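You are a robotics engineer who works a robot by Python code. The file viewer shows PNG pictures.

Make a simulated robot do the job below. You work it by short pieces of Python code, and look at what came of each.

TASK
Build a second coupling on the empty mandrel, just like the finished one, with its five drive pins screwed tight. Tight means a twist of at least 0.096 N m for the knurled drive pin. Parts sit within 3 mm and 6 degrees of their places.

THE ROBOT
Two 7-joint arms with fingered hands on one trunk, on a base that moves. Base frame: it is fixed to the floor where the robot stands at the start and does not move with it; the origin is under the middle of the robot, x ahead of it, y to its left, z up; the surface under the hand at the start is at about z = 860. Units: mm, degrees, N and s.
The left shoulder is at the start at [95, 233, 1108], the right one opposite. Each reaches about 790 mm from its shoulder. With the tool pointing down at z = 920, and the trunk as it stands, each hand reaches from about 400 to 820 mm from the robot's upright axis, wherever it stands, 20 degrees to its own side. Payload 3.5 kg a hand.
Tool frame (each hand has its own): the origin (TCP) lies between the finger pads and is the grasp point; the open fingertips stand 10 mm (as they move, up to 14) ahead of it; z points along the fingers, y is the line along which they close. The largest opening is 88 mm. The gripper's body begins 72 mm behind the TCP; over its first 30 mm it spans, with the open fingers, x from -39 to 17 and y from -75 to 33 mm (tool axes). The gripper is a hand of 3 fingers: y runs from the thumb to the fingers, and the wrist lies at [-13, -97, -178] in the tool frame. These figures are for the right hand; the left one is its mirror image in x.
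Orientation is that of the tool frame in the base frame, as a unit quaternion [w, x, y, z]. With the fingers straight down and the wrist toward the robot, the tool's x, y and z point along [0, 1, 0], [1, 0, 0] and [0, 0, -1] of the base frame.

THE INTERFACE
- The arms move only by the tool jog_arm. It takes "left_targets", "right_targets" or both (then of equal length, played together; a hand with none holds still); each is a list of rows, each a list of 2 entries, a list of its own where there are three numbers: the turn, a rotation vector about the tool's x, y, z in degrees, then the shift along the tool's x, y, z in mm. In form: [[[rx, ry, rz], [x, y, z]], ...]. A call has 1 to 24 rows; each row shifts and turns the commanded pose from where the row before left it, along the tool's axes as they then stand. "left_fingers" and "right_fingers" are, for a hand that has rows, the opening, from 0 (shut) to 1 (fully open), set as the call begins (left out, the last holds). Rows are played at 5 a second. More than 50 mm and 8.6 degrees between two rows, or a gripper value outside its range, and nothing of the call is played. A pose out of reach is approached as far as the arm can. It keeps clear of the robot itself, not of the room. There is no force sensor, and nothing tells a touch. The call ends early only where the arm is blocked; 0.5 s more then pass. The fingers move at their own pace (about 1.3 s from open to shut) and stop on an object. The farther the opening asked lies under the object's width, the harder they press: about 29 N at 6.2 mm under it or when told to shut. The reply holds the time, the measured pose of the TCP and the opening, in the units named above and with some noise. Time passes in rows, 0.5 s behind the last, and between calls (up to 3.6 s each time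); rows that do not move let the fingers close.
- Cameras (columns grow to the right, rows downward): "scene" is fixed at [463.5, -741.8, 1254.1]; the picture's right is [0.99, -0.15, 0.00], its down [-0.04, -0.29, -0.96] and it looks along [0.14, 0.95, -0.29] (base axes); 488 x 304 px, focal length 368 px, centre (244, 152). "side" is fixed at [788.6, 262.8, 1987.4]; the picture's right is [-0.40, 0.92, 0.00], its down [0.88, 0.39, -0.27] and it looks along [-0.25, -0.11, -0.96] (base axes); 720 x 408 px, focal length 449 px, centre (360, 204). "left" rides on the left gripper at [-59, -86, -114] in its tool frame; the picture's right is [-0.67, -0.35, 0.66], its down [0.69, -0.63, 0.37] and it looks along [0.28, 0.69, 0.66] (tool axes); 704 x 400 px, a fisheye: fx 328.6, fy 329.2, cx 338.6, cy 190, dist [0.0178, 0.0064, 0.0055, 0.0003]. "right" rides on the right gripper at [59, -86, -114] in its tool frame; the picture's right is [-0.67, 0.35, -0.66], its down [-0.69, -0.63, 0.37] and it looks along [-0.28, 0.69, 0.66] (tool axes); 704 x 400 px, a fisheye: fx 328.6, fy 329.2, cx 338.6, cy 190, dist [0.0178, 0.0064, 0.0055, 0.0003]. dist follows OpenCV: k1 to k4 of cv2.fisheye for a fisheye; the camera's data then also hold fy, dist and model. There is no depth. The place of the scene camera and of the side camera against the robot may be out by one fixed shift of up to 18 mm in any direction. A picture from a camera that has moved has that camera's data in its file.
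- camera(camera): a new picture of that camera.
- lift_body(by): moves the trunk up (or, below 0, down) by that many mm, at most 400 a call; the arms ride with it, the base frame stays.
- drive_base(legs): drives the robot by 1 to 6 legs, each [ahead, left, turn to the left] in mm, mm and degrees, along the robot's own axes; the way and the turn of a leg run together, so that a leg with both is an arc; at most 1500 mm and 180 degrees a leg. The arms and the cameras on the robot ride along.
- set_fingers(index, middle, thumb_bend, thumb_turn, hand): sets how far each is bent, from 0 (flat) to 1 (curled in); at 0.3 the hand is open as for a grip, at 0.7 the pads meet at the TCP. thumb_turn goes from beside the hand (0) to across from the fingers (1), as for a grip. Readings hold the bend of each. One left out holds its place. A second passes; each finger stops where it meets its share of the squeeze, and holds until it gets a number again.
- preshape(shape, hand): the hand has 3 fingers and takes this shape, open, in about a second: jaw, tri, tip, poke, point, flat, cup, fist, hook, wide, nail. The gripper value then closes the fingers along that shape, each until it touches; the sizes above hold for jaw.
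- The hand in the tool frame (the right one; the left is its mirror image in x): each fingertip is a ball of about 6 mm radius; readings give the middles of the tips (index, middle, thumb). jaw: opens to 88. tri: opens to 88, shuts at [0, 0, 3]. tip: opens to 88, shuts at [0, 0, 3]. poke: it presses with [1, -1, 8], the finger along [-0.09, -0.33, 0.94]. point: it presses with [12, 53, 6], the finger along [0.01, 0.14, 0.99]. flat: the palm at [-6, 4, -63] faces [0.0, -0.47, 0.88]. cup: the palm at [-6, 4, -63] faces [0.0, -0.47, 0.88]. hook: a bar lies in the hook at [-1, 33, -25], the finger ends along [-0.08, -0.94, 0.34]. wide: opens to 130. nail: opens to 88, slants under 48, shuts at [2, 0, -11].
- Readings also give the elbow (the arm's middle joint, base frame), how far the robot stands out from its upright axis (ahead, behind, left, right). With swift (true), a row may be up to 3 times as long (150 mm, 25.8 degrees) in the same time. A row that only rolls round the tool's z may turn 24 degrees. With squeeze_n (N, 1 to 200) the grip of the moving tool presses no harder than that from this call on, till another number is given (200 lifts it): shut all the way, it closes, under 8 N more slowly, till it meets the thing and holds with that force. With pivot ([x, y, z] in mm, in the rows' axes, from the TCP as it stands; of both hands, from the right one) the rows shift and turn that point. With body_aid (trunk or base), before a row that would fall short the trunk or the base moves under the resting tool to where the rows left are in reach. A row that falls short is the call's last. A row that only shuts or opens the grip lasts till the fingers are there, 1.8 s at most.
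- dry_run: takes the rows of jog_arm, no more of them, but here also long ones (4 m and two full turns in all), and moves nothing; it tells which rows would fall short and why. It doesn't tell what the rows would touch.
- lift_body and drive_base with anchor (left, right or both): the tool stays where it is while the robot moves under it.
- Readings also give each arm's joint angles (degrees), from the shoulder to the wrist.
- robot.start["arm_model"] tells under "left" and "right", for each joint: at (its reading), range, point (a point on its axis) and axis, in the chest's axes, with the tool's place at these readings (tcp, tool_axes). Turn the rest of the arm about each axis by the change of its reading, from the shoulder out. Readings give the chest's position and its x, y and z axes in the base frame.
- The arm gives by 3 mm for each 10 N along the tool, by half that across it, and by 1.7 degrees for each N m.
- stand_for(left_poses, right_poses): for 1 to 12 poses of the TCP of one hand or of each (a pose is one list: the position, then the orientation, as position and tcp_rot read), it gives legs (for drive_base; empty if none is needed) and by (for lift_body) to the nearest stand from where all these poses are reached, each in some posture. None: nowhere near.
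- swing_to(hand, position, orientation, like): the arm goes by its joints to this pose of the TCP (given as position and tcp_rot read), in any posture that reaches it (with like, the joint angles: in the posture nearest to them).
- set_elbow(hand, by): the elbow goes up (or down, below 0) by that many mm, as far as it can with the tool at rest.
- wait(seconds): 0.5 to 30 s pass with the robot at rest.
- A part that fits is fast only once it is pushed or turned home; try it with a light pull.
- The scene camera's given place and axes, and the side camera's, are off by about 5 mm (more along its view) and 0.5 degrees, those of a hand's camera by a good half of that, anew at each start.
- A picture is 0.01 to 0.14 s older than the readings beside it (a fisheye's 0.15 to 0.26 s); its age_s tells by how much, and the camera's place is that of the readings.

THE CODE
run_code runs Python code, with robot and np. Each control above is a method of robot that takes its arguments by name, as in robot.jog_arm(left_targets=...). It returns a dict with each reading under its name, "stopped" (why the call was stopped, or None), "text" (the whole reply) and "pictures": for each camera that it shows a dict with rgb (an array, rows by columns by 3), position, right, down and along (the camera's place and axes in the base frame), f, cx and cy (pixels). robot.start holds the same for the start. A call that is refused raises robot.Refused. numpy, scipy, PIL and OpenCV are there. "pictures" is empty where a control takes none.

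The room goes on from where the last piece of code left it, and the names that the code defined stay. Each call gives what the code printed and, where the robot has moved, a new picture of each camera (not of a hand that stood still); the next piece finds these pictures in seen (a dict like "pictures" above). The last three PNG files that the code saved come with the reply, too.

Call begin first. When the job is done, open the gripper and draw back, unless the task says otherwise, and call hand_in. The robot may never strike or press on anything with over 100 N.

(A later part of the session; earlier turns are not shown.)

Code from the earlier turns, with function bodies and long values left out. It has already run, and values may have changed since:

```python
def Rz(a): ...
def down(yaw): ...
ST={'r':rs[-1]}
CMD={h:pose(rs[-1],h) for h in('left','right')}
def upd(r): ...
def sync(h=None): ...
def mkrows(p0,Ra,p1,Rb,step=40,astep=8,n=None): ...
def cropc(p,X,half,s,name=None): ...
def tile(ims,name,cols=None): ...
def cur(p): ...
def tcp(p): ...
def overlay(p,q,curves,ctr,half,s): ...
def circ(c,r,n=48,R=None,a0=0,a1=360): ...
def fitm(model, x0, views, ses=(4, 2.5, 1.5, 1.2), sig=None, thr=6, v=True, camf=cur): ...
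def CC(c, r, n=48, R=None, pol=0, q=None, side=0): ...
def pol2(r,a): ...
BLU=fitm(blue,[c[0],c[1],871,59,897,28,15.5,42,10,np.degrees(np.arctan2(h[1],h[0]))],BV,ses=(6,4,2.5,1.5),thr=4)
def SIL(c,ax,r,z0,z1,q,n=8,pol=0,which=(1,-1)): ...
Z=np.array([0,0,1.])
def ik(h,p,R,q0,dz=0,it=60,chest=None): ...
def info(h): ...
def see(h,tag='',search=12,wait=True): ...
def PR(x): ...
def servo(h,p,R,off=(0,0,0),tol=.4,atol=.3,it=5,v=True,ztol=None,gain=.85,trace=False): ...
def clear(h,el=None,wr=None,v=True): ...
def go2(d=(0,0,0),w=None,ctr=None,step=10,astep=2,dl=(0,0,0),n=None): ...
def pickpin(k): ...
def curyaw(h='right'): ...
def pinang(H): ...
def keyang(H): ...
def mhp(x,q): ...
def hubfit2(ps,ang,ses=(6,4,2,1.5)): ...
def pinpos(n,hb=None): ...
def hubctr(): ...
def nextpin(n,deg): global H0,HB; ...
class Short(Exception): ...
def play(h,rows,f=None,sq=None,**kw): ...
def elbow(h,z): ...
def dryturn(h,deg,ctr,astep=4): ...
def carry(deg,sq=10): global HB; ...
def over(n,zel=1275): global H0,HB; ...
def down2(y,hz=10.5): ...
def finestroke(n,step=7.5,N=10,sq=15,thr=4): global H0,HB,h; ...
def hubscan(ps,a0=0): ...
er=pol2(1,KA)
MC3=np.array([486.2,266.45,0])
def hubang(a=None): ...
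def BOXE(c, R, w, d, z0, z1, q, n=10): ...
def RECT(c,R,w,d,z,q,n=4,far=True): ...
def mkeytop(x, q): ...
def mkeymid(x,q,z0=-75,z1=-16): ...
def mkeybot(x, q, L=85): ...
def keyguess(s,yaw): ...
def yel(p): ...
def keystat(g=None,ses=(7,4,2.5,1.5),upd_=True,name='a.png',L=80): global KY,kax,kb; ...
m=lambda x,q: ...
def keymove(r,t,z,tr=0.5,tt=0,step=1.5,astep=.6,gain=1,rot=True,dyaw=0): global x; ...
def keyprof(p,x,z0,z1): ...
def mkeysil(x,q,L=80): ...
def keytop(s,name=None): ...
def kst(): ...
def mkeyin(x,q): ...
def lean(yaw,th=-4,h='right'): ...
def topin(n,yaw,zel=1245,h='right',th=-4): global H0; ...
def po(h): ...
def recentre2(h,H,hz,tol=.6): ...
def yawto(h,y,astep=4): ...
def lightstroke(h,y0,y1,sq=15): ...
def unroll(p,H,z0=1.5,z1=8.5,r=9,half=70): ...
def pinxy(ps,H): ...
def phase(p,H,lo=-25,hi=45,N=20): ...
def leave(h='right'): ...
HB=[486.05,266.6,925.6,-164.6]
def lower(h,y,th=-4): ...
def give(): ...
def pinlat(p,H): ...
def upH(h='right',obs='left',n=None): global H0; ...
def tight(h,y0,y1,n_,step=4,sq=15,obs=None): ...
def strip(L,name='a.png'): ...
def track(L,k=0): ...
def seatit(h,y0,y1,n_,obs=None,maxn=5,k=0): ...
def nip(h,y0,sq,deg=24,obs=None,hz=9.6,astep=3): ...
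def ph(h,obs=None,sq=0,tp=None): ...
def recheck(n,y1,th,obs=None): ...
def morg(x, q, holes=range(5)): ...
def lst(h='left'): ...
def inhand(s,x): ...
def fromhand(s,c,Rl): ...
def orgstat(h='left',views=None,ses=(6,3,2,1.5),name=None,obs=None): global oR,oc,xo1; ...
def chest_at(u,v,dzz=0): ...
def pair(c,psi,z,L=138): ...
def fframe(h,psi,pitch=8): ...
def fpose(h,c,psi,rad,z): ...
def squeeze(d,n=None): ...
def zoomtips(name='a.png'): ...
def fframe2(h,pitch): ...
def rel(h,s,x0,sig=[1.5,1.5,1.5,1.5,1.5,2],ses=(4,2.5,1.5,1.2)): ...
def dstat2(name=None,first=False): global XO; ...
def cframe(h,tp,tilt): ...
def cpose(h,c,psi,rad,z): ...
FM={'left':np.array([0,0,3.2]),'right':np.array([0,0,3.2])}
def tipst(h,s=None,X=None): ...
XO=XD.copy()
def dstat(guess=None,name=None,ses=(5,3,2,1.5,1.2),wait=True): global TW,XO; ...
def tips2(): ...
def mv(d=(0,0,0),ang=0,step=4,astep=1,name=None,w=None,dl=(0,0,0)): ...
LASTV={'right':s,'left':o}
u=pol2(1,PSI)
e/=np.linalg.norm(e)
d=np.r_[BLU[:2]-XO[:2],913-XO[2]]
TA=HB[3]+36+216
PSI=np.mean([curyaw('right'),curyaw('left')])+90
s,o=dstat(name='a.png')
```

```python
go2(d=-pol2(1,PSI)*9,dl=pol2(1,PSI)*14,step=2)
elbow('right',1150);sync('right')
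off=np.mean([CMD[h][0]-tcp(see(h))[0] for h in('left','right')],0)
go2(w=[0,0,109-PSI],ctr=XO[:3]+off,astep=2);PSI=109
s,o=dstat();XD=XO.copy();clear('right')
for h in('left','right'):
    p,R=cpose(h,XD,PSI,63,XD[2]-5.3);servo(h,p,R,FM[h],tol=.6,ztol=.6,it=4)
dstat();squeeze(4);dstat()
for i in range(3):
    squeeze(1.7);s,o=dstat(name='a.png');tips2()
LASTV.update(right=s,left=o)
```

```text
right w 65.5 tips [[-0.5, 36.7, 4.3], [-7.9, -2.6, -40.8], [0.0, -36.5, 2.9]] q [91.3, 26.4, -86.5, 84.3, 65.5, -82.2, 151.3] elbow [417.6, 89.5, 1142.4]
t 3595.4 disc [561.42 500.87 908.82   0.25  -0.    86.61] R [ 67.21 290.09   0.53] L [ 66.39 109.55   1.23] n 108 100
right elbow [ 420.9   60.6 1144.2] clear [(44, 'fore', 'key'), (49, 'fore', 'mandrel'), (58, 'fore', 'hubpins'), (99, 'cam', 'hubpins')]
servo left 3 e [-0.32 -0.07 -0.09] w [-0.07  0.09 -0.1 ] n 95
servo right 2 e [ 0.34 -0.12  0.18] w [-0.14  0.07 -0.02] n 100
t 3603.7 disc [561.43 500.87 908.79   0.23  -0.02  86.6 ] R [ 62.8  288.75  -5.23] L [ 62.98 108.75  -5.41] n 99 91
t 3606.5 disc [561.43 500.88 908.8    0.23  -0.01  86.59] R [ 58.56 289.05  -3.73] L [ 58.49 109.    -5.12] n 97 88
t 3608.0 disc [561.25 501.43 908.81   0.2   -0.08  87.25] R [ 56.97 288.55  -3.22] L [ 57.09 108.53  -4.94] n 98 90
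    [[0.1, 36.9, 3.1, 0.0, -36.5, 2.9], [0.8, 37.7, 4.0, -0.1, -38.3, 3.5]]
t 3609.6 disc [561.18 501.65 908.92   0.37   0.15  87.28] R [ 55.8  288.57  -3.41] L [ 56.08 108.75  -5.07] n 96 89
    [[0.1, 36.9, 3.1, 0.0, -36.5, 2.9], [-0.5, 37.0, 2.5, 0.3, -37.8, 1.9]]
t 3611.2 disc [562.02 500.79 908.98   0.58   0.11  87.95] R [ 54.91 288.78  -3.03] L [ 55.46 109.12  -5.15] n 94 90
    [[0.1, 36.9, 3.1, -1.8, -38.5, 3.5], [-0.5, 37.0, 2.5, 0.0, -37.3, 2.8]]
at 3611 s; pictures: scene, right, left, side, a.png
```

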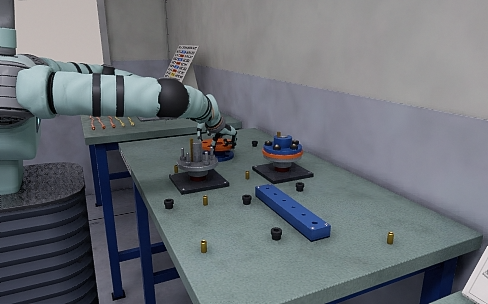

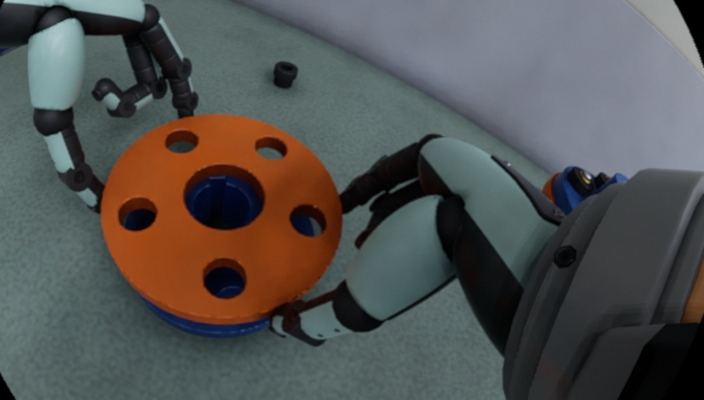

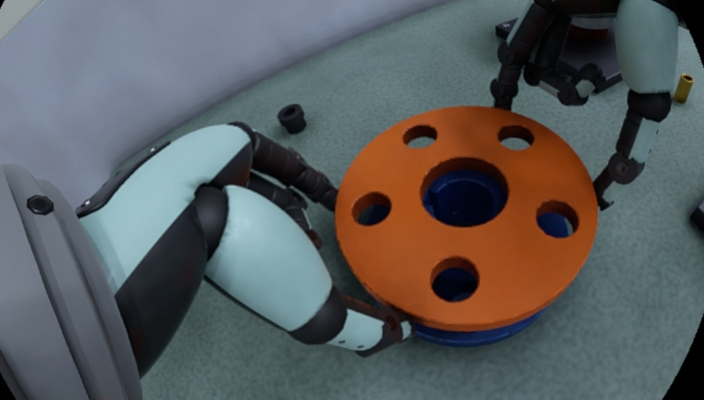

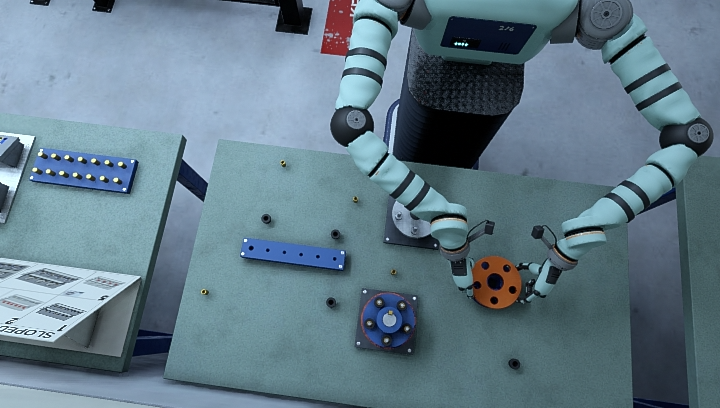

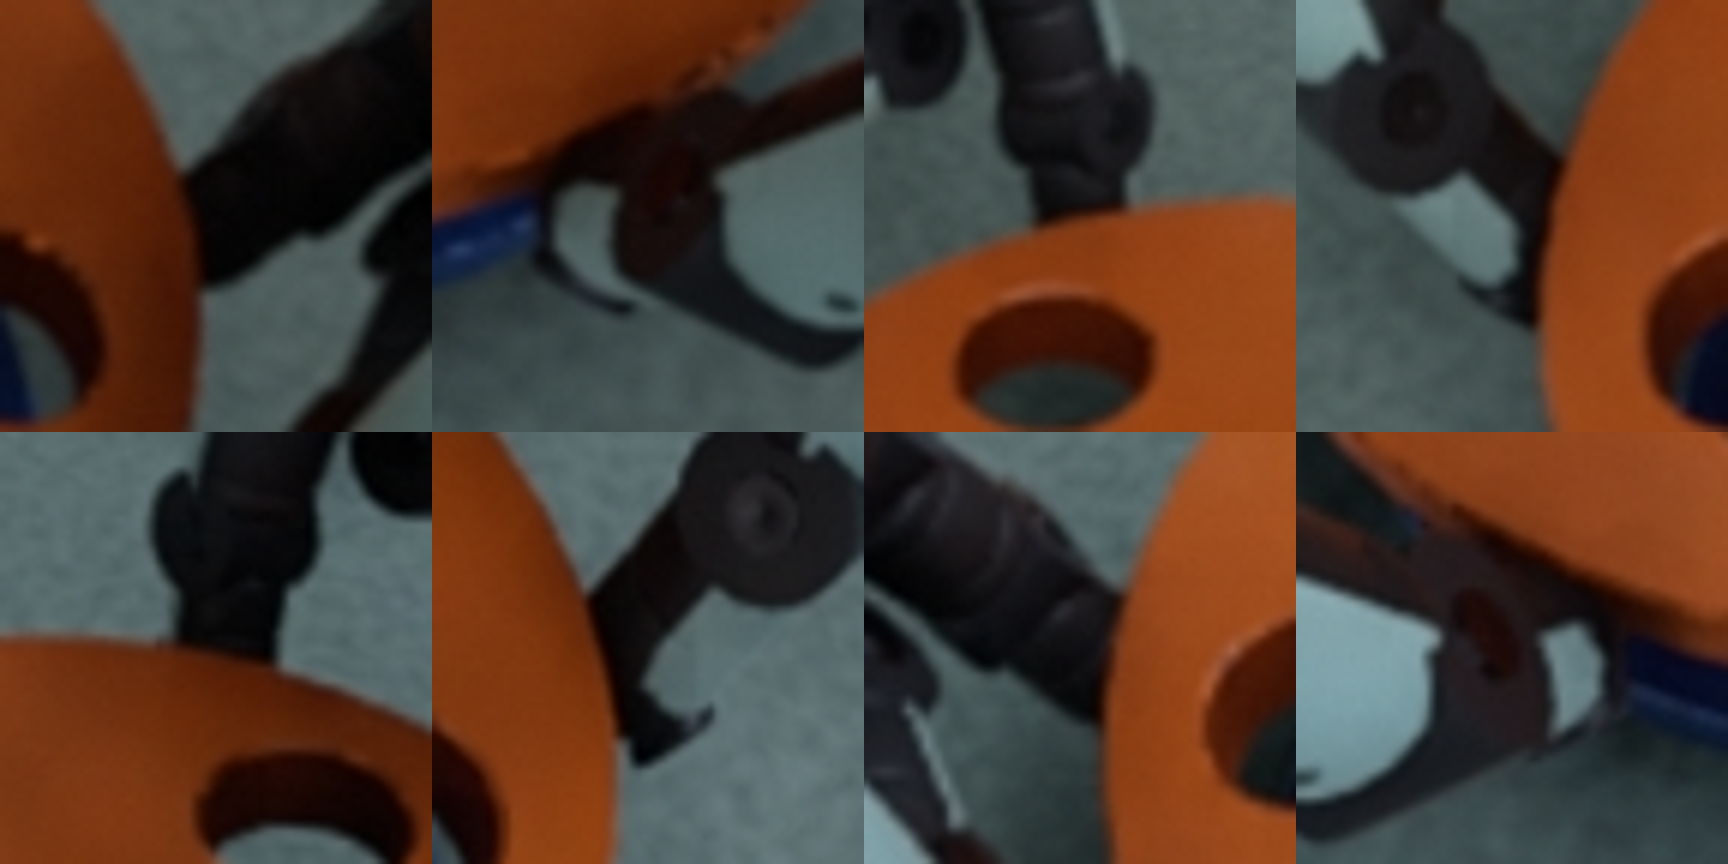

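```python
squeeze(1.2);s,o=dstat();LASTV.update(right=s,left=o)
mv([0,0,5],step=1.5);tips2();upd(robot.wait(seconds=5));dstat()
for h in('left','right'):
    p0,Ra=CMD[h];d1=np.array([0,0,1016-XO[2]]);d2=np.r_[MC3[:2]-XO[:2],0]
    rows=mkrows(p0,Ra,p0+d1,Ra,n=5)+mkrows(p0+d1,Ra,p0+d1+d2,Ra,n=10)+mkrows(p0+d1+d2,Ra,p0+d1+d2+[0,0,-82],Ra,n=4)
    print(h,robot.dry_run(**{h+'_targets':rows})['text'])
    q=ST['r'][h+'_joint angles'];o_=[]
    for d in(d1,d1+d2/2,d1+d2,d1+d2+[0,0,-82]):
        q,mg,el=ik(h,p0+d,Ra,q);o_.append((np.round(q).tolist(),int(el[2])))
    print(o_)
```

```text
t 3612.6 disc [563.3  501.16 908.86   0.23   0.1   87.81] R [ 54.56 287.92  -3.1 ] L [ 55.06 110.01  -4.7 ] n 91 88
t 3614.4 disc [562.66 501.86 913.33   0.69   0.35  88.04] R [ 55.48 288.55  -3.49] L [ 54.99 109.85  -4.88] n 93 93
    [[0.1, 36.5, 3.6, -0.3, -35.8, 2.2], [0.7, 37.8, 2.6, 1.6, -35.7, 1.9]]
t 3619.9 disc [562.53 501.46 913.22   0.65   0.21  87.86] R [ 55.23 288.86  -3.44] L [ 55.57 109.56  -4.74] n 92 96
left left hand would fall short: row 13, 14, 15 (row 13: the arm would meet the other arm; short by 12.0 mm and 0.0 degrees; another posture of the arm reaches the last pose; with body_aid the robot looks for a place from which the rows are in reach)
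left fingertips at the last pose, as now bent (base frame): [[504.0, 327.0, 929.0], [457.0, 339.0, 965.0], [434.0, 306.0, 929.0]]
[([82.0, 63.0, -68.0, 91.0, 89.0, -57.0, 79.0], 1174), ([84.0, 55.0, -68.0, 108.0, 77.0, -71.0, 109.0], 1167), ([85.0, 39.0, -65.0, 114.0, 75.0, -92.0, 132.0], 1141), ([68.0, 33.0, -62.0, 111.0, 60.0, -92.0, 126.0], 1049)]
right every row is in reach
right fingertips at the last pose, as now bent (base frame): [[535.0, 229.0, 931.0], [506.0, 192.0, 966.0], [466.0, 204.0, 931.0]]
[([95.0, 33.0, -76.0, 75.0, 83.0, -59.0, 92.0], 1180), ([87.0, 55.0, -71.0, 105.0, 79.0, -63.0, 101.0], 1177), ([74.0, 78.0, -62.0, 124.0, 81.0, -59.0, 96.0], 1183), ([60.0, 72.0, -60.0, 122.0, 66.0, -56.0, 96.0], 1122)]
at 3620 s; pictures: scene, right, left, side
```

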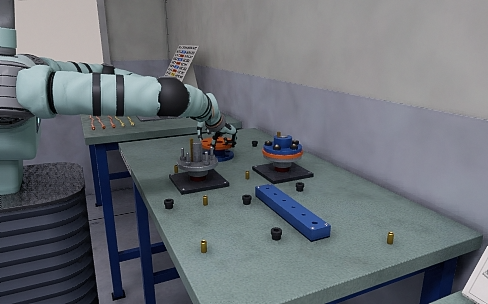

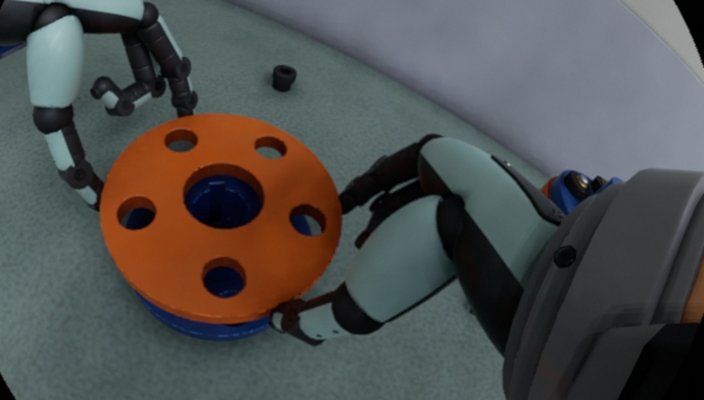

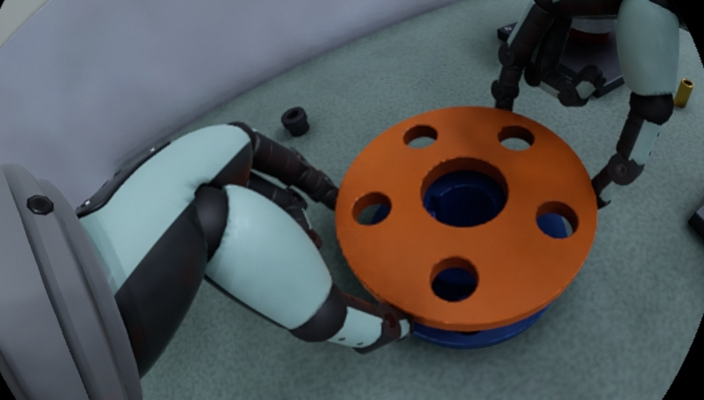

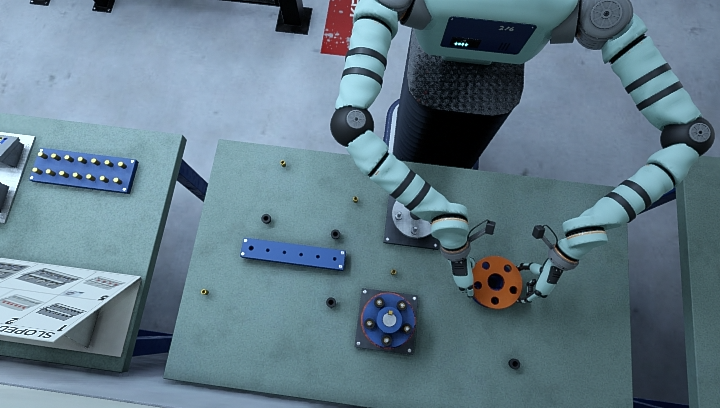

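```python
RW={}
for h in('left','right'):
    p0,Ra=CMD[h];d1=np.array([0,0,1022-XO[2]]);d2=np.r_[MC3[:2]-XO[:2],0]
    RW[h+'_targets']=mkrows(p0,Ra,p0+d1,Ra,n=5)+mkrows(p0+d1,Ra,p0+d1+d2,Ra,n=10)+mkrows(p0+d1+d2,Ra,p0+d1+d2+[0,0,-88],Ra,n=4)
t=robot.dry_run(**RW)['text'];print(t);assert 'short' not in t
def okgrip():
    R=PR(XO)
    for h in('left','right'):
        a,Ra=tcp(LASTV[h]);d=R.T@(a+Ra@FM[h]-XO[:3]);assert -7.5<d[2]<-1 and np.hypot(*d[:2])<58.5,(h,d)
mv([0,0,50],step=5);okgrip()
mv([0,0,1022-XO[2]],step=5);okgrip()
for k in(3,2):
    d=np.r_[(MC3[:2]-XO[:2])/k,1022-XO[2]];mv(d,step=6);okgrip();info('right');info('left')
```

```text
every row is in reach
left fingertips at the last pose, as now bent (base frame): [[504.0, 327.0, 929.0], [457.0, 339.0, 964.0], [434.0, 306.0, 929.0]]
right fingertips at the last pose, as now bent (base frame): [[535.0, 229.0, 931.0], [506.0, 192.0, 966.0], [466.0, 204.0, 931.0]]
t 3623.5 disc [562.08 501.56 961.69   0.31   0.15  87.94] R [ 55.33 289.03  -2.89] L [ 55.12 109.74  -4.42] n 81 75
t 3627.5 disc [ 562.14  502.45 1022.9    -1.     -0.14   87.75] R [ 55.79 289.03  -3.29] L [ 54.77 109.79  -4.32] n 71 62
t 3631.9 disc [ 537.34  422.94 1022.7    -0.96    0.18   87.12] R [ 55.65 288.05  -3.3 ] L [ 55.11 109.05  -3.83] n 73 50
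right w 60.3 tips [[0.3, 37.5, 3.0], [-7.9, -2.6, -40.8], [0.5, -35.9, 2.1]] q [97.3, 50.9, -81.9, 97.5, 81.5, -56.9, 101.3] elbow [422.7, -26.3, 1213.2]
left w 60.3 tips [[0.2, 36.0, 3.6], [8.3, -3.0, -40.3], [1.9, -35.7, 2.0]] q [88.7, 60.1, -73.7, 103.5, 80.8, -62.0, 100.9] elbow [173.5, 704.7, 1194.4]
t 3636.2 disc [ 511.09  344.4  1021.78    0.85   -0.26   87.04] R [ 56.   287.92  -2.74] L [ 54.96 108.61  -3.8 ] n 57 76
right w 61.3 tips [[0.3, 37.5, 3.0], [-7.9, -2.6, -40.8], [1.5, -36.0, 3.1]] q [95.3, 66.5, -82.5, 113.8, 79.7, -55.0, 102.8] elbow [394.5, -100.6, 1221.8]
left w 60.9 tips [[0.1, 36.8, 3.2], [8.3, -3.0, -40.3], [1.5, -36.0, 1.6]] q [92.7, 53.2, -75.0, 111.2, 77.1, -72.1, 119.4] elbow [205.6, 681.8, 1197.5]
at 3636 s; pictures: scene, right, left, side
```

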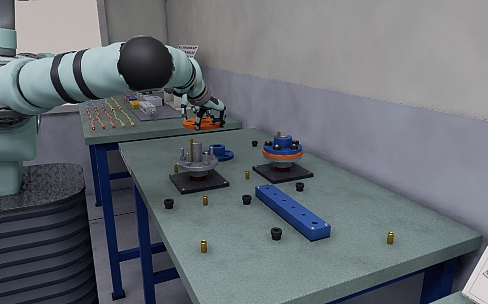

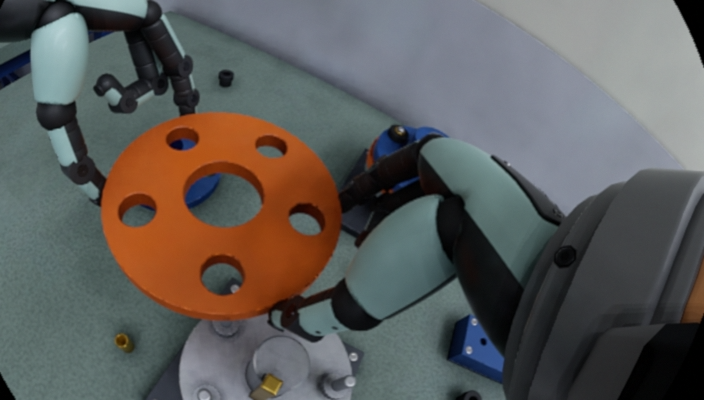

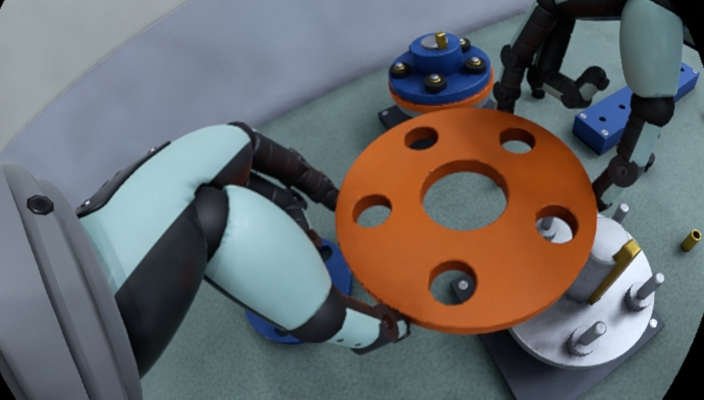

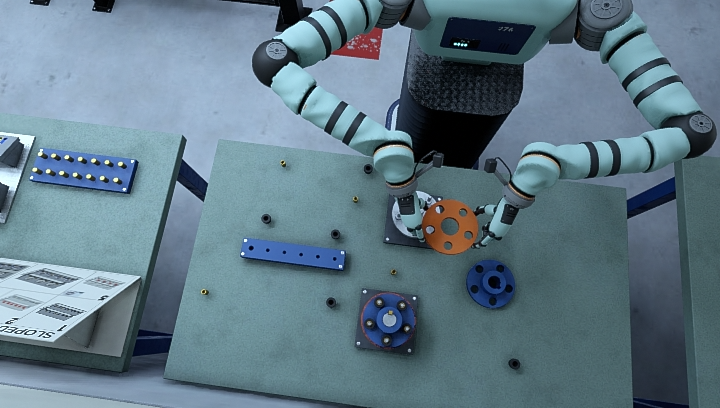

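```python
TC=MC3[:2]+2*er[:2]
mv(np.r_[TC-XO[:2],1021-XO[2]],TA-XO[5],step=6);okgrip()
for z in(1009,998):
    mv(np.r_[TC-XO[:2],z-XO[2]],step=3);okgrip()
    assert np.linalg.norm(XO[:2]-TC)<3
s,o=LASTV['right'],LASTV['left']
tile([overlay(p,cur(p),[c[0][c[3]] for c in morg(XO,cur(p))],XO[:3],130,3) for p in(s,o)],'a.png')
```

```text
t 3640.4 disc [ 484.28  265.22 1021.38    0.41   -0.12   87.99] R [ 55.45 288.87  -2.55] L [ 54.62 109.34  -3.91] n 86 96
t 3642.4 disc [ 482.86  265.9  1008.91   -0.13   -0.29   87.77] R [ 55.81 288.92  -2.76] L [ 54.73 108.78  -3.95] n 84 86
t 3644.2 disc [484.81 266.03 998.     0.12  -0.06  88.18] R [ 55.63 289.25  -2.82] L [ 54.51 109.5   -3.57] n 78 83
at 3644 s; pictures: scene, right, left, side, a.png
```

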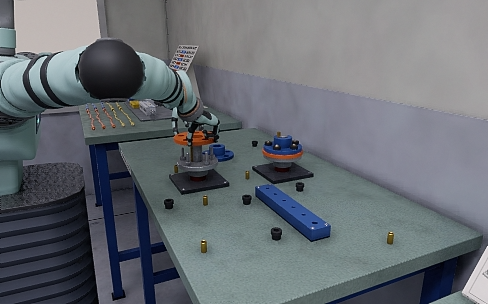

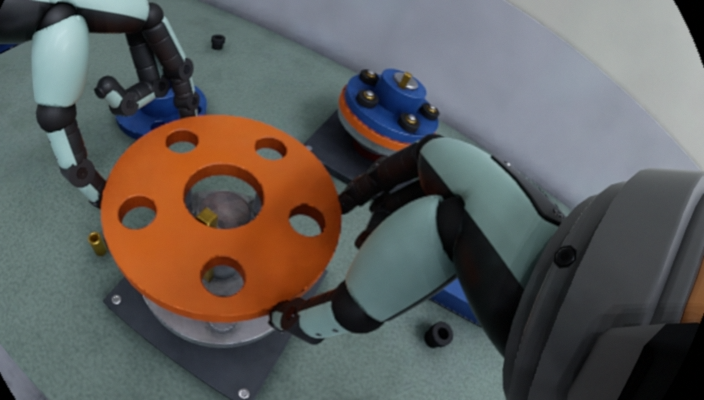

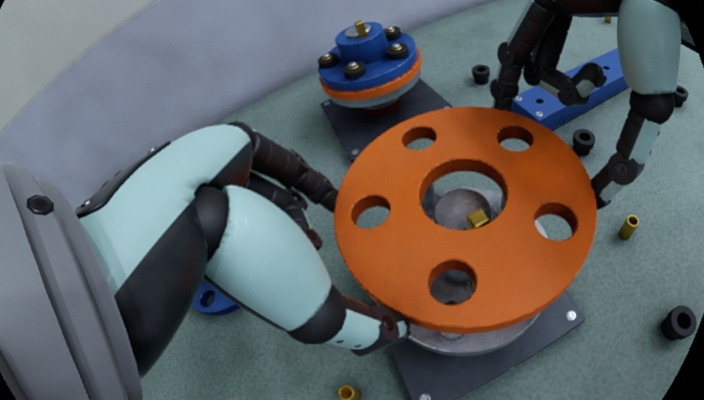

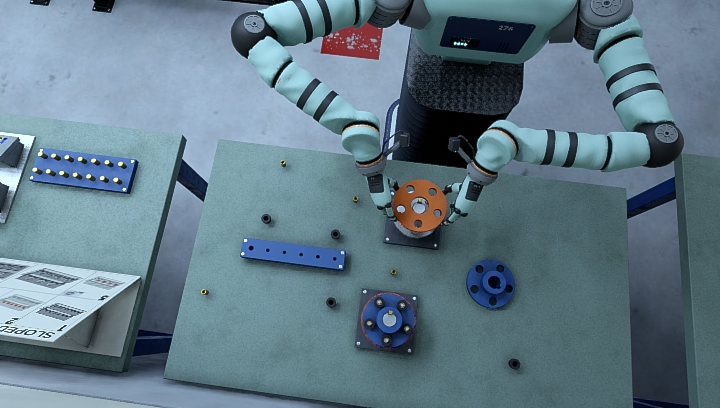

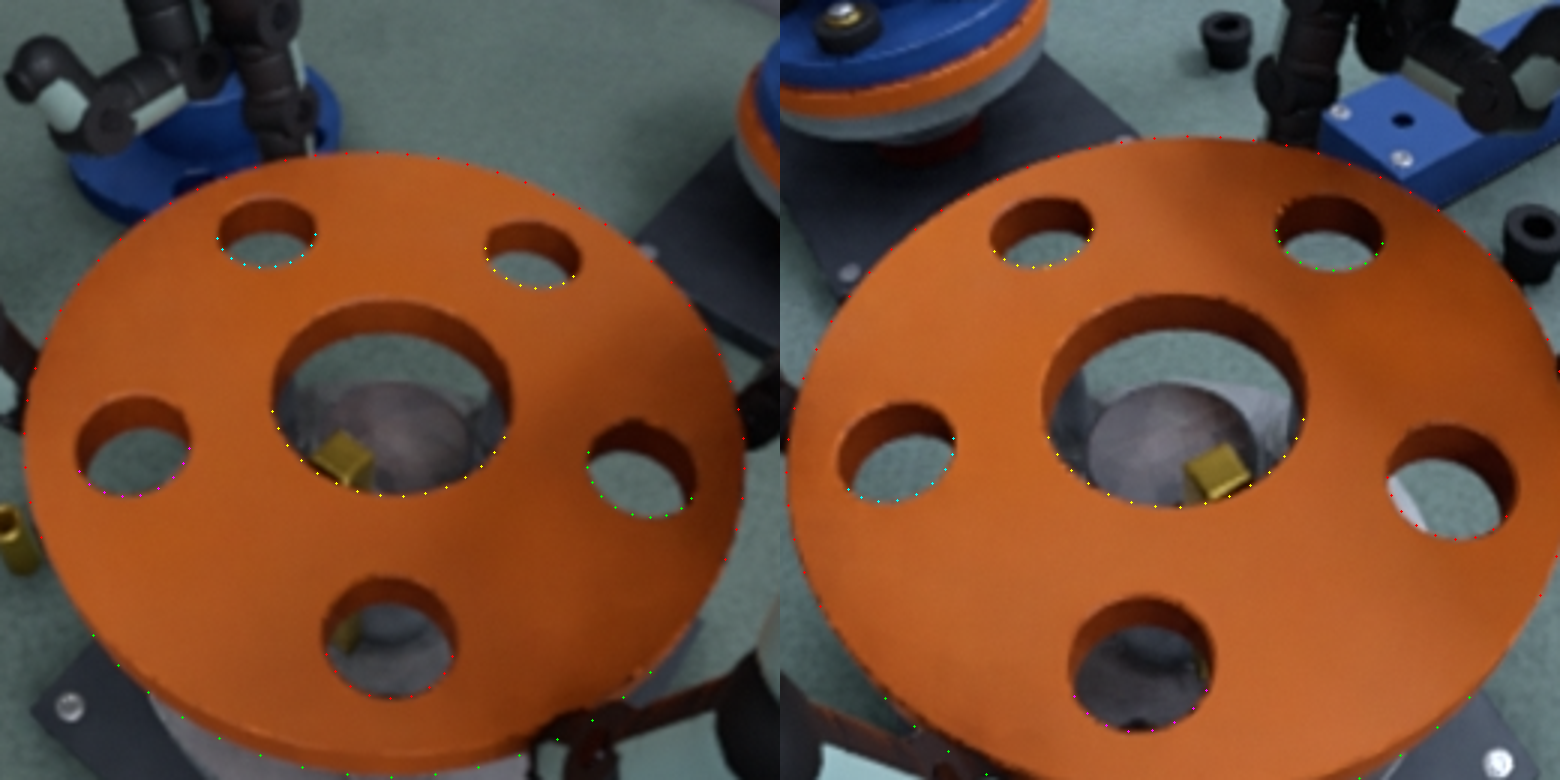

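```python
for z in(986,975,962):
    mv(np.r_[TC-XO[:2],z-XO[2]],step=3);okgrip()
    assert np.linalg.norm(XO[:2]-TC)<3 and abs(XO[2]-z)<2.5
TC=np.array([486.15,266.55])
mv(np.r_[(TC-XO[:2])*.8,949.5-XO[2]],step=3);okgrip()
s,o=LASTV['right'],LASTV['left']
tile([overlay(p,cur(p),[circ(pinpos(n)+[0,0,10],9,16) for n in range(1,6)]+[circ(pinpos(n)+[0,0,35.8],3.6,8) for n in range(1,6)],XO[:3],130,3) for p in(s,o)],'a.png')
```

```text
t 3646.1 disc [484.17 265.43 985.63   0.59  -0.77  87.8 ] R [ 55.82 289.24  -2.76] L [ 55.1  108.83  -4.06] n 78 76
t 3647.9 disc [484.58 266.45 975.28   0.41  -1.    88.32] R [ 55.31 289.49  -2.71] L [ 54.58 108.99  -3.64] n 69 72
t 3649.9 disc [484.16 265.46 962.38   0.02  -0.31  88.39] R [ 55.64 289.56  -3.13] L [ 54.94 109.24  -3.54] n 68 66
t 3651.8 disc [485.97 266.49 949.26   0.7   -0.23  88.11] R [ 55.42 289.4   -2.86] L [ 54.96 109.12  -3.65] n 67 61
at 3652 s; pictures: scene, right, left, side, a.png
```

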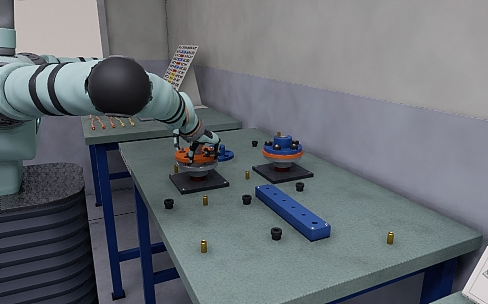

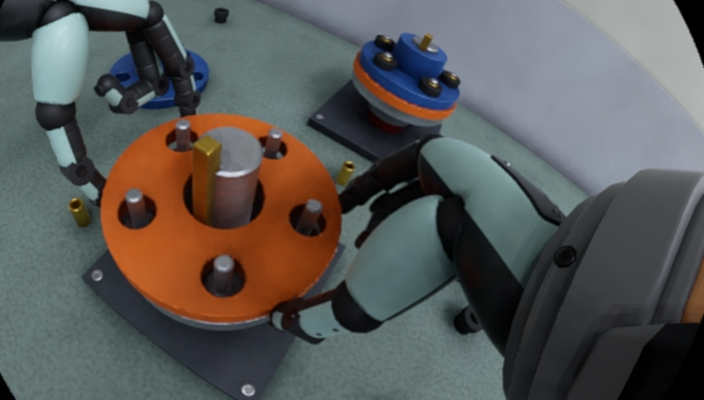

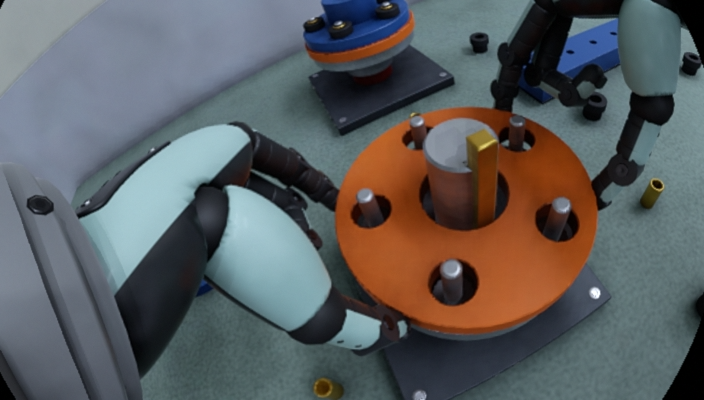

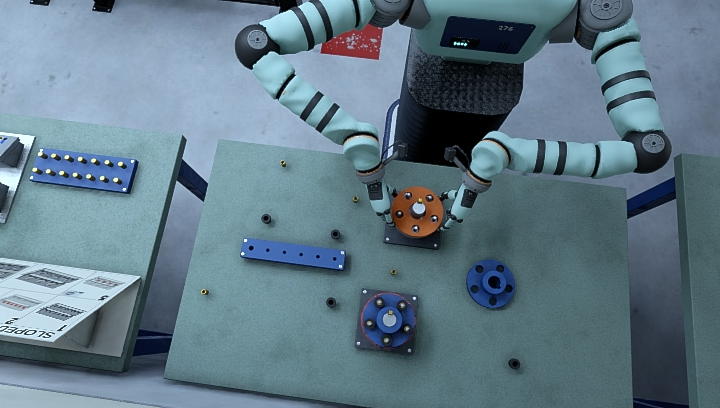

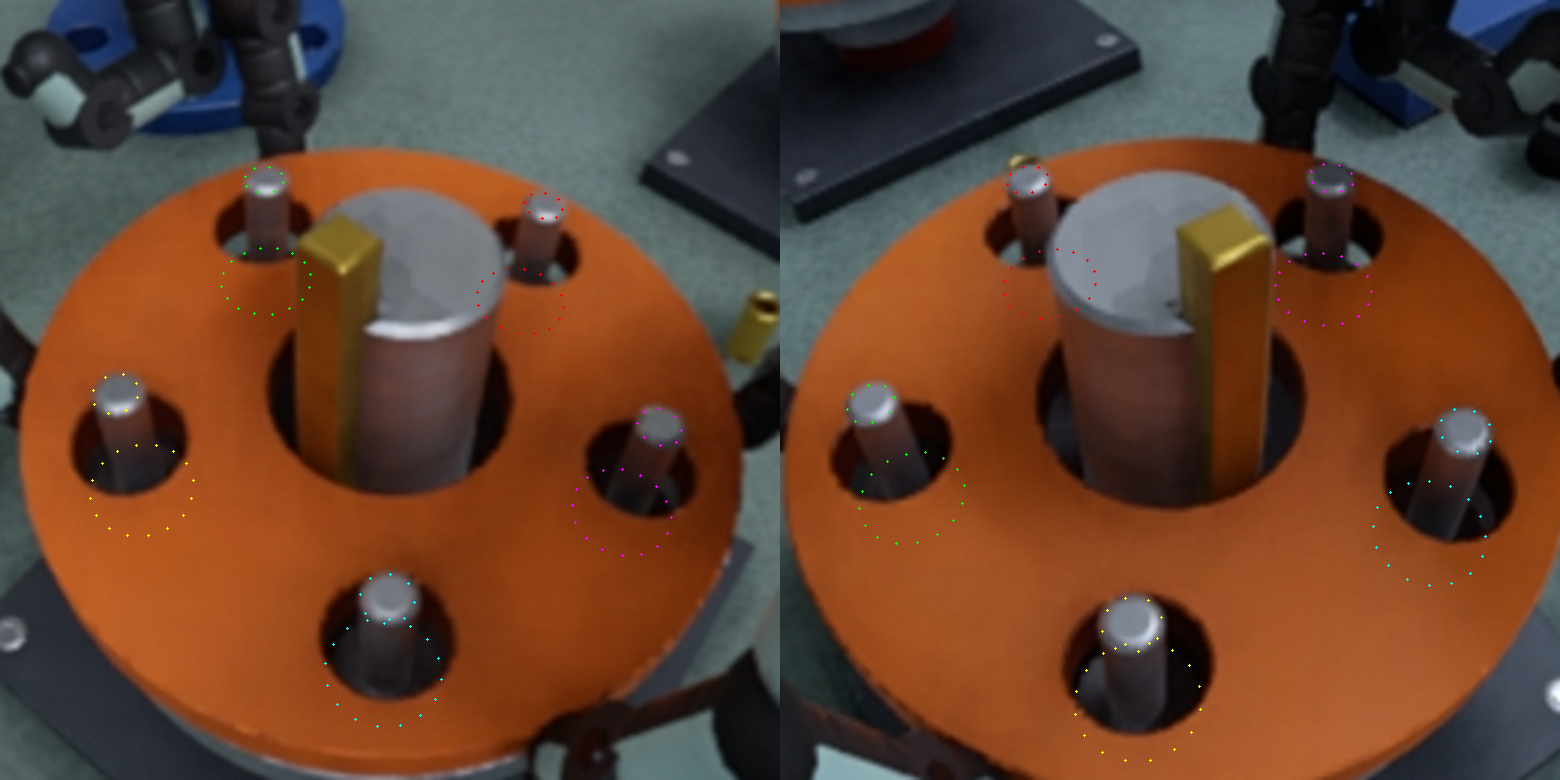

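```python
def mtops(x,q):
    m=[]
    for k in range(5):
        b=np.array(x[:3])+pol2(43.95,x[3]+72*k);m+=[CC(b+35.8*Z,3.55,12,q=q,side=-1)]+SIL(b,Z,4,26,34,q,4)
    return m
xp=fitm(mtops,[486.15,266.55,925.6,TA],[s,o],ses=(3,2,1.5),sig=[1,1,.3,2])
TC=xp[:2].copy();TA=xp[3]
for z in(946,943,940,937):
    mv(np.r_[(TC-XO[:2])*.7,z-XO[2]],(TA-XO[5])*.7,step=1.2)
    if XO[2]-z>2:break
s,o=LASTV['right'],LASTV['left']
tile([cropc(p,XO[:3],130,3) for p in(s,o)],'a.png')
```

```text
fit [486.5 266.6 925.4  87.7] n 126 med 0.24 sd [0.05 0.03 0.08 0.05]
t 3653.3 disc [485.81 266.35 946.     0.08  -0.42  88.17] R [ 55.27 289.35  -2.89] L [ 54.49 108.64  -3.19] n 68 63
t 3654.9 disc [486.2  266.72 942.62   0.54  -0.42  87.74] R [ 55.6  288.99  -2.53] L [ 54.39 108.73  -3.48] n 66 64
t 3656.5 disc [486.3  266.59 940.28   0.17  -0.8   88.27] R [ 55.41 290.61  -3.09] L [ 54.59 109.28  -3.45] n 64 64
t 3658.1 disc [486.76 266.75 936.5   -0.3   -0.26  87.74] R [ 55.36 288.94  -3.  ] L [ 54.89 107.77  -2.94] n 69 64
at 3658 s; pictures: scene, right, left, side, a.png
```

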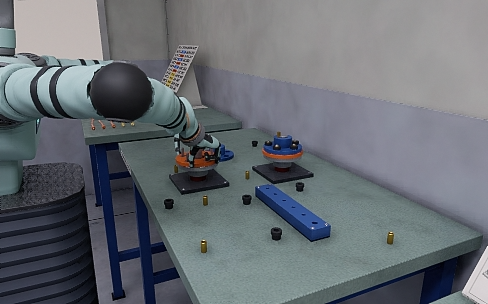

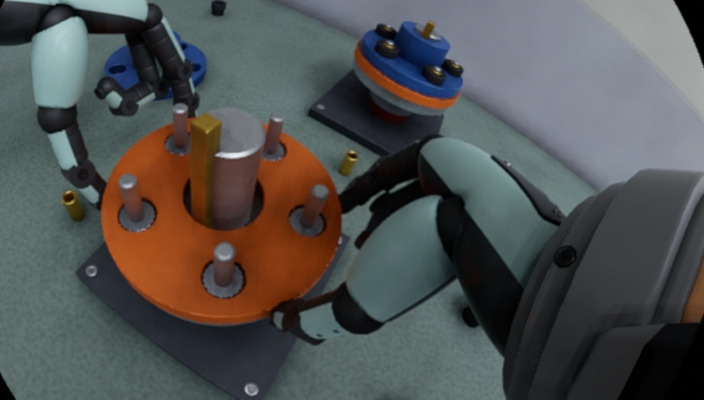

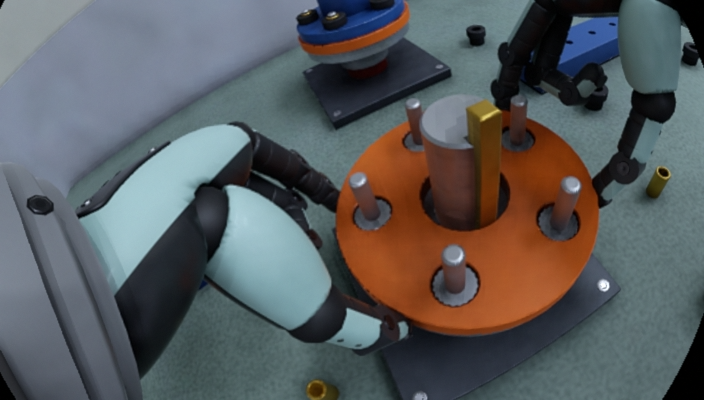

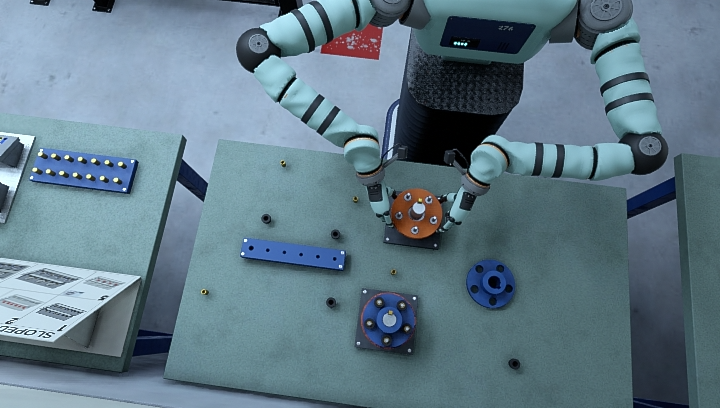

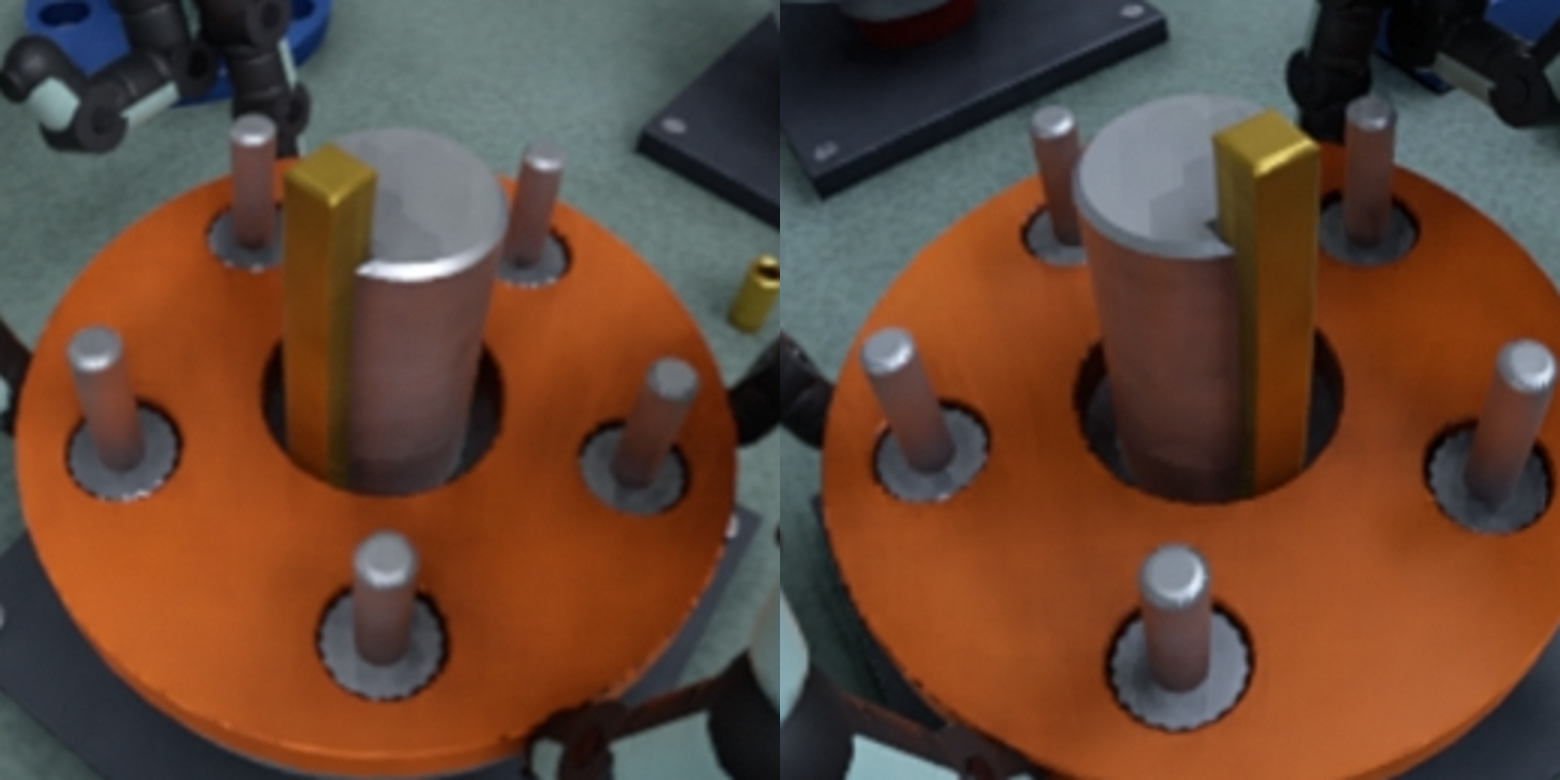

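```python
go2(d=[0,0,-2],step=1);dstat(XO+[0,0,-.5,0,0,0])
squeeze(-7);dstat();squeeze(-14);s,o=dstat()
xp=fitm(mtops,[486.15,266.55,925.6,TA],[s,o],ses=(3,2,1.5),sig=[1,1,.3,2])
go2(d=[0,0,50],step=6);s,o=dstat()
xk=fitm(mkeyin,[15,0,993.4],[s,o],ses=(3,2,1.5),sig=[2,2,2])
tile([cropc(p,XO[:3],130,3) for p in(s,o)],'a.png')
```

```text
t 3659.4 disc [486.79 266.83 935.88  -0.29  -0.27  87.38] R [ 55.56 288.45  -2.83] L [ 54.82 107.94  -3.3 ] n 68 61
t 3663.4 disc [486.39 266.08 935.71   0.23  -0.23  87.83] R [ 57.56 288.21  -2.46] L [ 60.86 106.85  -4.58] n 69 57
t 3668.6 disc [486.48 266.07 935.92   0.2   -0.06  88.87] R [ 72.27 288.32  -4.66] L [ 75.49 107.31  -5.26] n 67 60
fit [486.43 266.5  925.48  88.3 ] n 113 med 0.25 sd [0.05 0.03 0.07 0.05]
t 3672.0 disc [486.46 266.15 935.78   0.16  -0.09  87.45] R [ 72.09 288.68  45.62] L [ 76.05 106.9   44.65] n 124 126
fit [ 14.8    0.05 993.64] n 48 med 0.19 sd [0.06 0.06 0.14]
at 3672 s; pictures: scene, right, left, side, a.png
```

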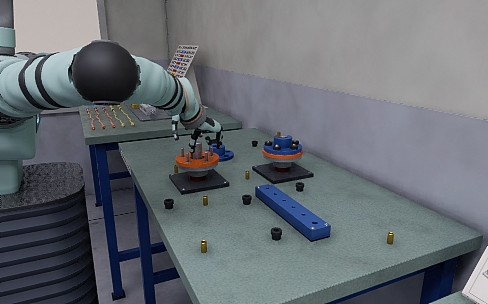

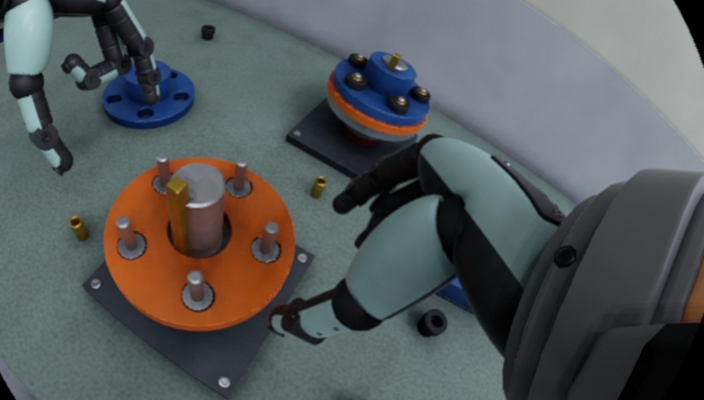

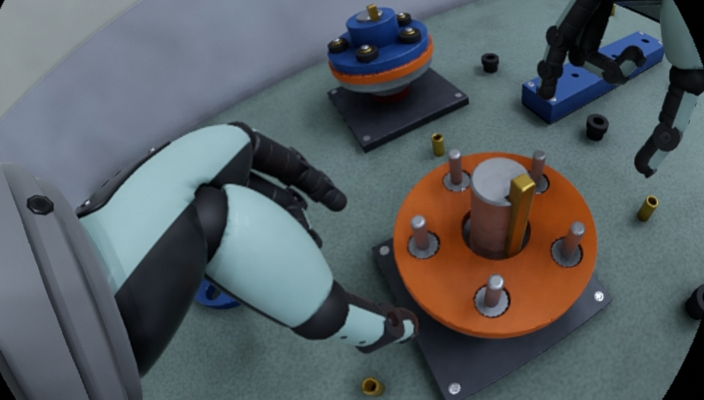

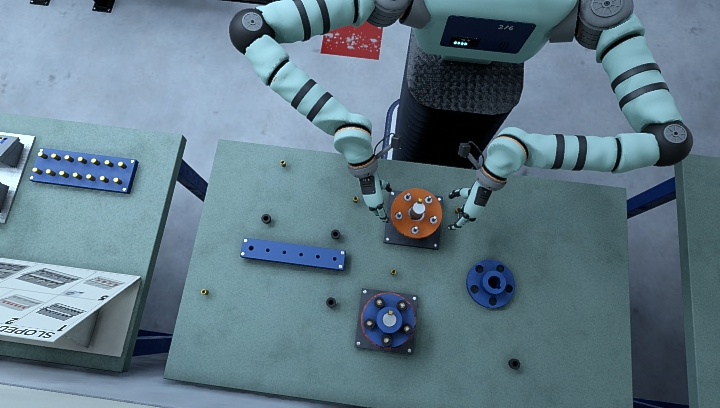

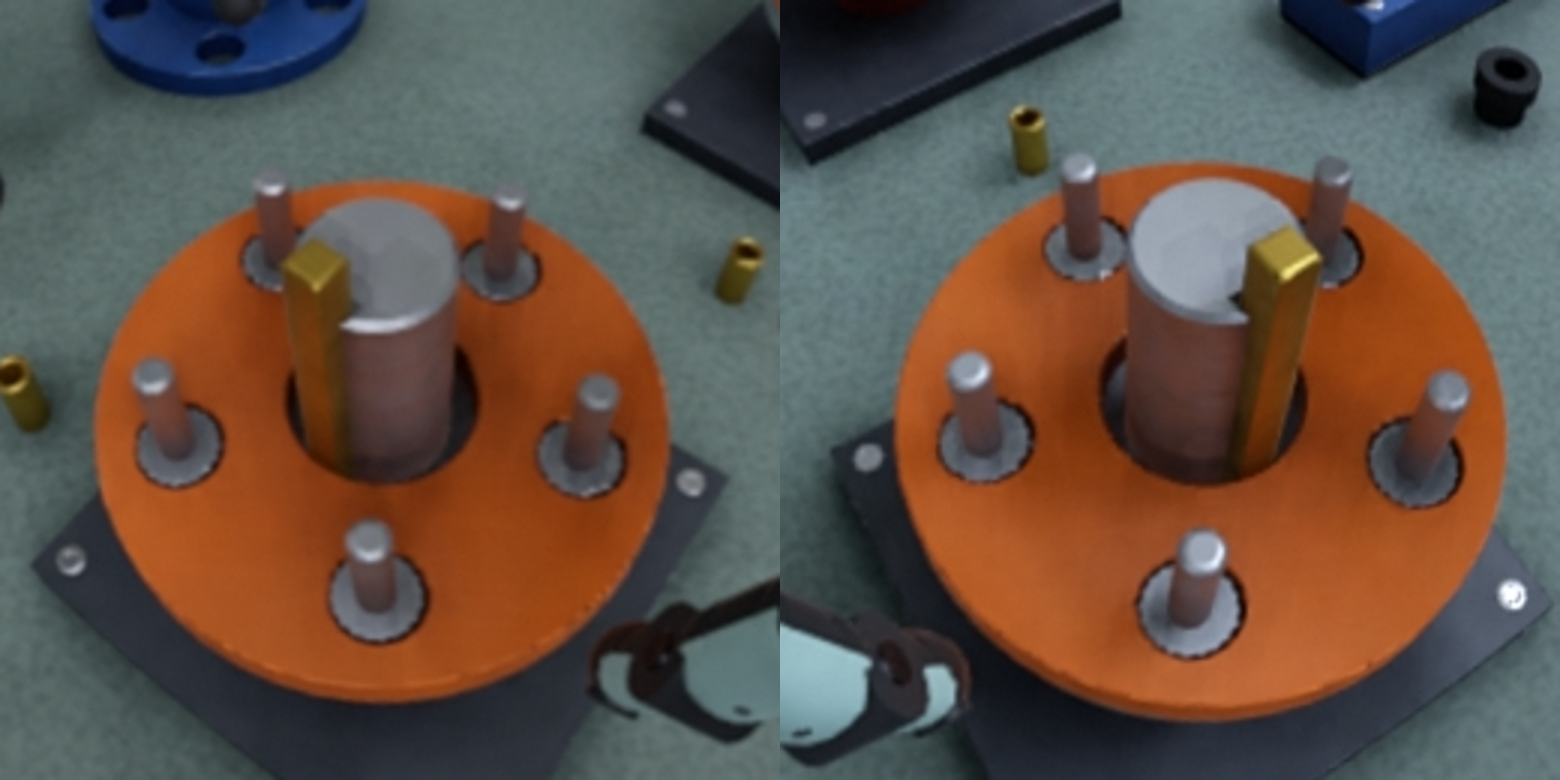

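```python
HB[3]=87.9-252
go2(d=[0,0,45],step=8)
BT=np.array([561.6,501.6,898.3])
q0=ST['r']['left_joint angles']
for nm,c,z in(('blue',BT,886),('mand hi',MC3,1030),('mand lo',MC3,964)):
    q=q0;o_=[]
    for y in(10,-8,-32,-50,-70,-90,-104,-120,-140):
        q,mg,el=ik('left',np.r_[c[:2],z],down(y),q);o_.append((y,int(mg),int(q[5]),int(el[2])))
    print(nm,o_)
def mblue(x,q,holes=range(5)):   # boss top centre, tilt, hole angle
    R=PR(x)@Rz(x[5]);c=np.array(x[:3]);ax=R[:,2];f=c-27.6*ax
    m=[CC(f,58.55,60,R,q=q,side=-1),CC(c-39.0*ax,58.55,60,R,q=q,side=1),CC(c,27.85,40,R,q=q,side=-1),CC(c,15.0,28,R,q=q,side=1)]+[CC(f+R@pol2(44,72*k),9.9,20,R,q=q,side=1) for k in holes]
    out=[]
    for i,(X,T_,pl,vis) in enumerate(m):
        if i in(0,)+tuple(range(4,9)):   # hide what the boss covers
            d=q['position']-X;t=np.linspace(0,1,8)[:,None,None]*(27.6/(d@ax))[None,:,None];Y=X[None]+t*d[None]-c;Y-=(Y@ax)[...,None]*ax
            vis=vis&(np.linalg.norm(Y,axis=2).min(0)>30)
        out.append((X,T_,pl,vis))
    return out
```

```text
blue [(10, 64, -65, 1127), (-8, 66, -55, 1115), (-32, 64, -55, 1097), (-50, 53, -71, 1074), (-70, 33, -93, 1076), (-90, -1, -107, 1140), (-104, -1, -114, 1141), (-120, -1, -120, 1142), (-140, -1, -125, 1150)]
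mand hi [(10, 46, -96, 1236), (-8, 49, -88, 1207), (-32, 50, -76, 1180), (-50, 52, -73, 1164), (-70, 48, -80, 1144), (-90, 38, -98, 1127), (-104, 31, -113, 1127), (-120, 24, -129, 1144), (-140, -1, -152, 1205)]
mand lo [(10, 43, -94, 1187), (-8, 47, -84, 1163), (-32, 50, -70, 1146), (-50, 51, -65, 1136), (-70, 47, -71, 1118), (-90, 40, -89, 1099), (-104, 33, -104, 1096), (-120, 26, -121, 1110), (-140, -1, -138, 1172)]
at 3674 s; pictures: scene, right, left, side
```

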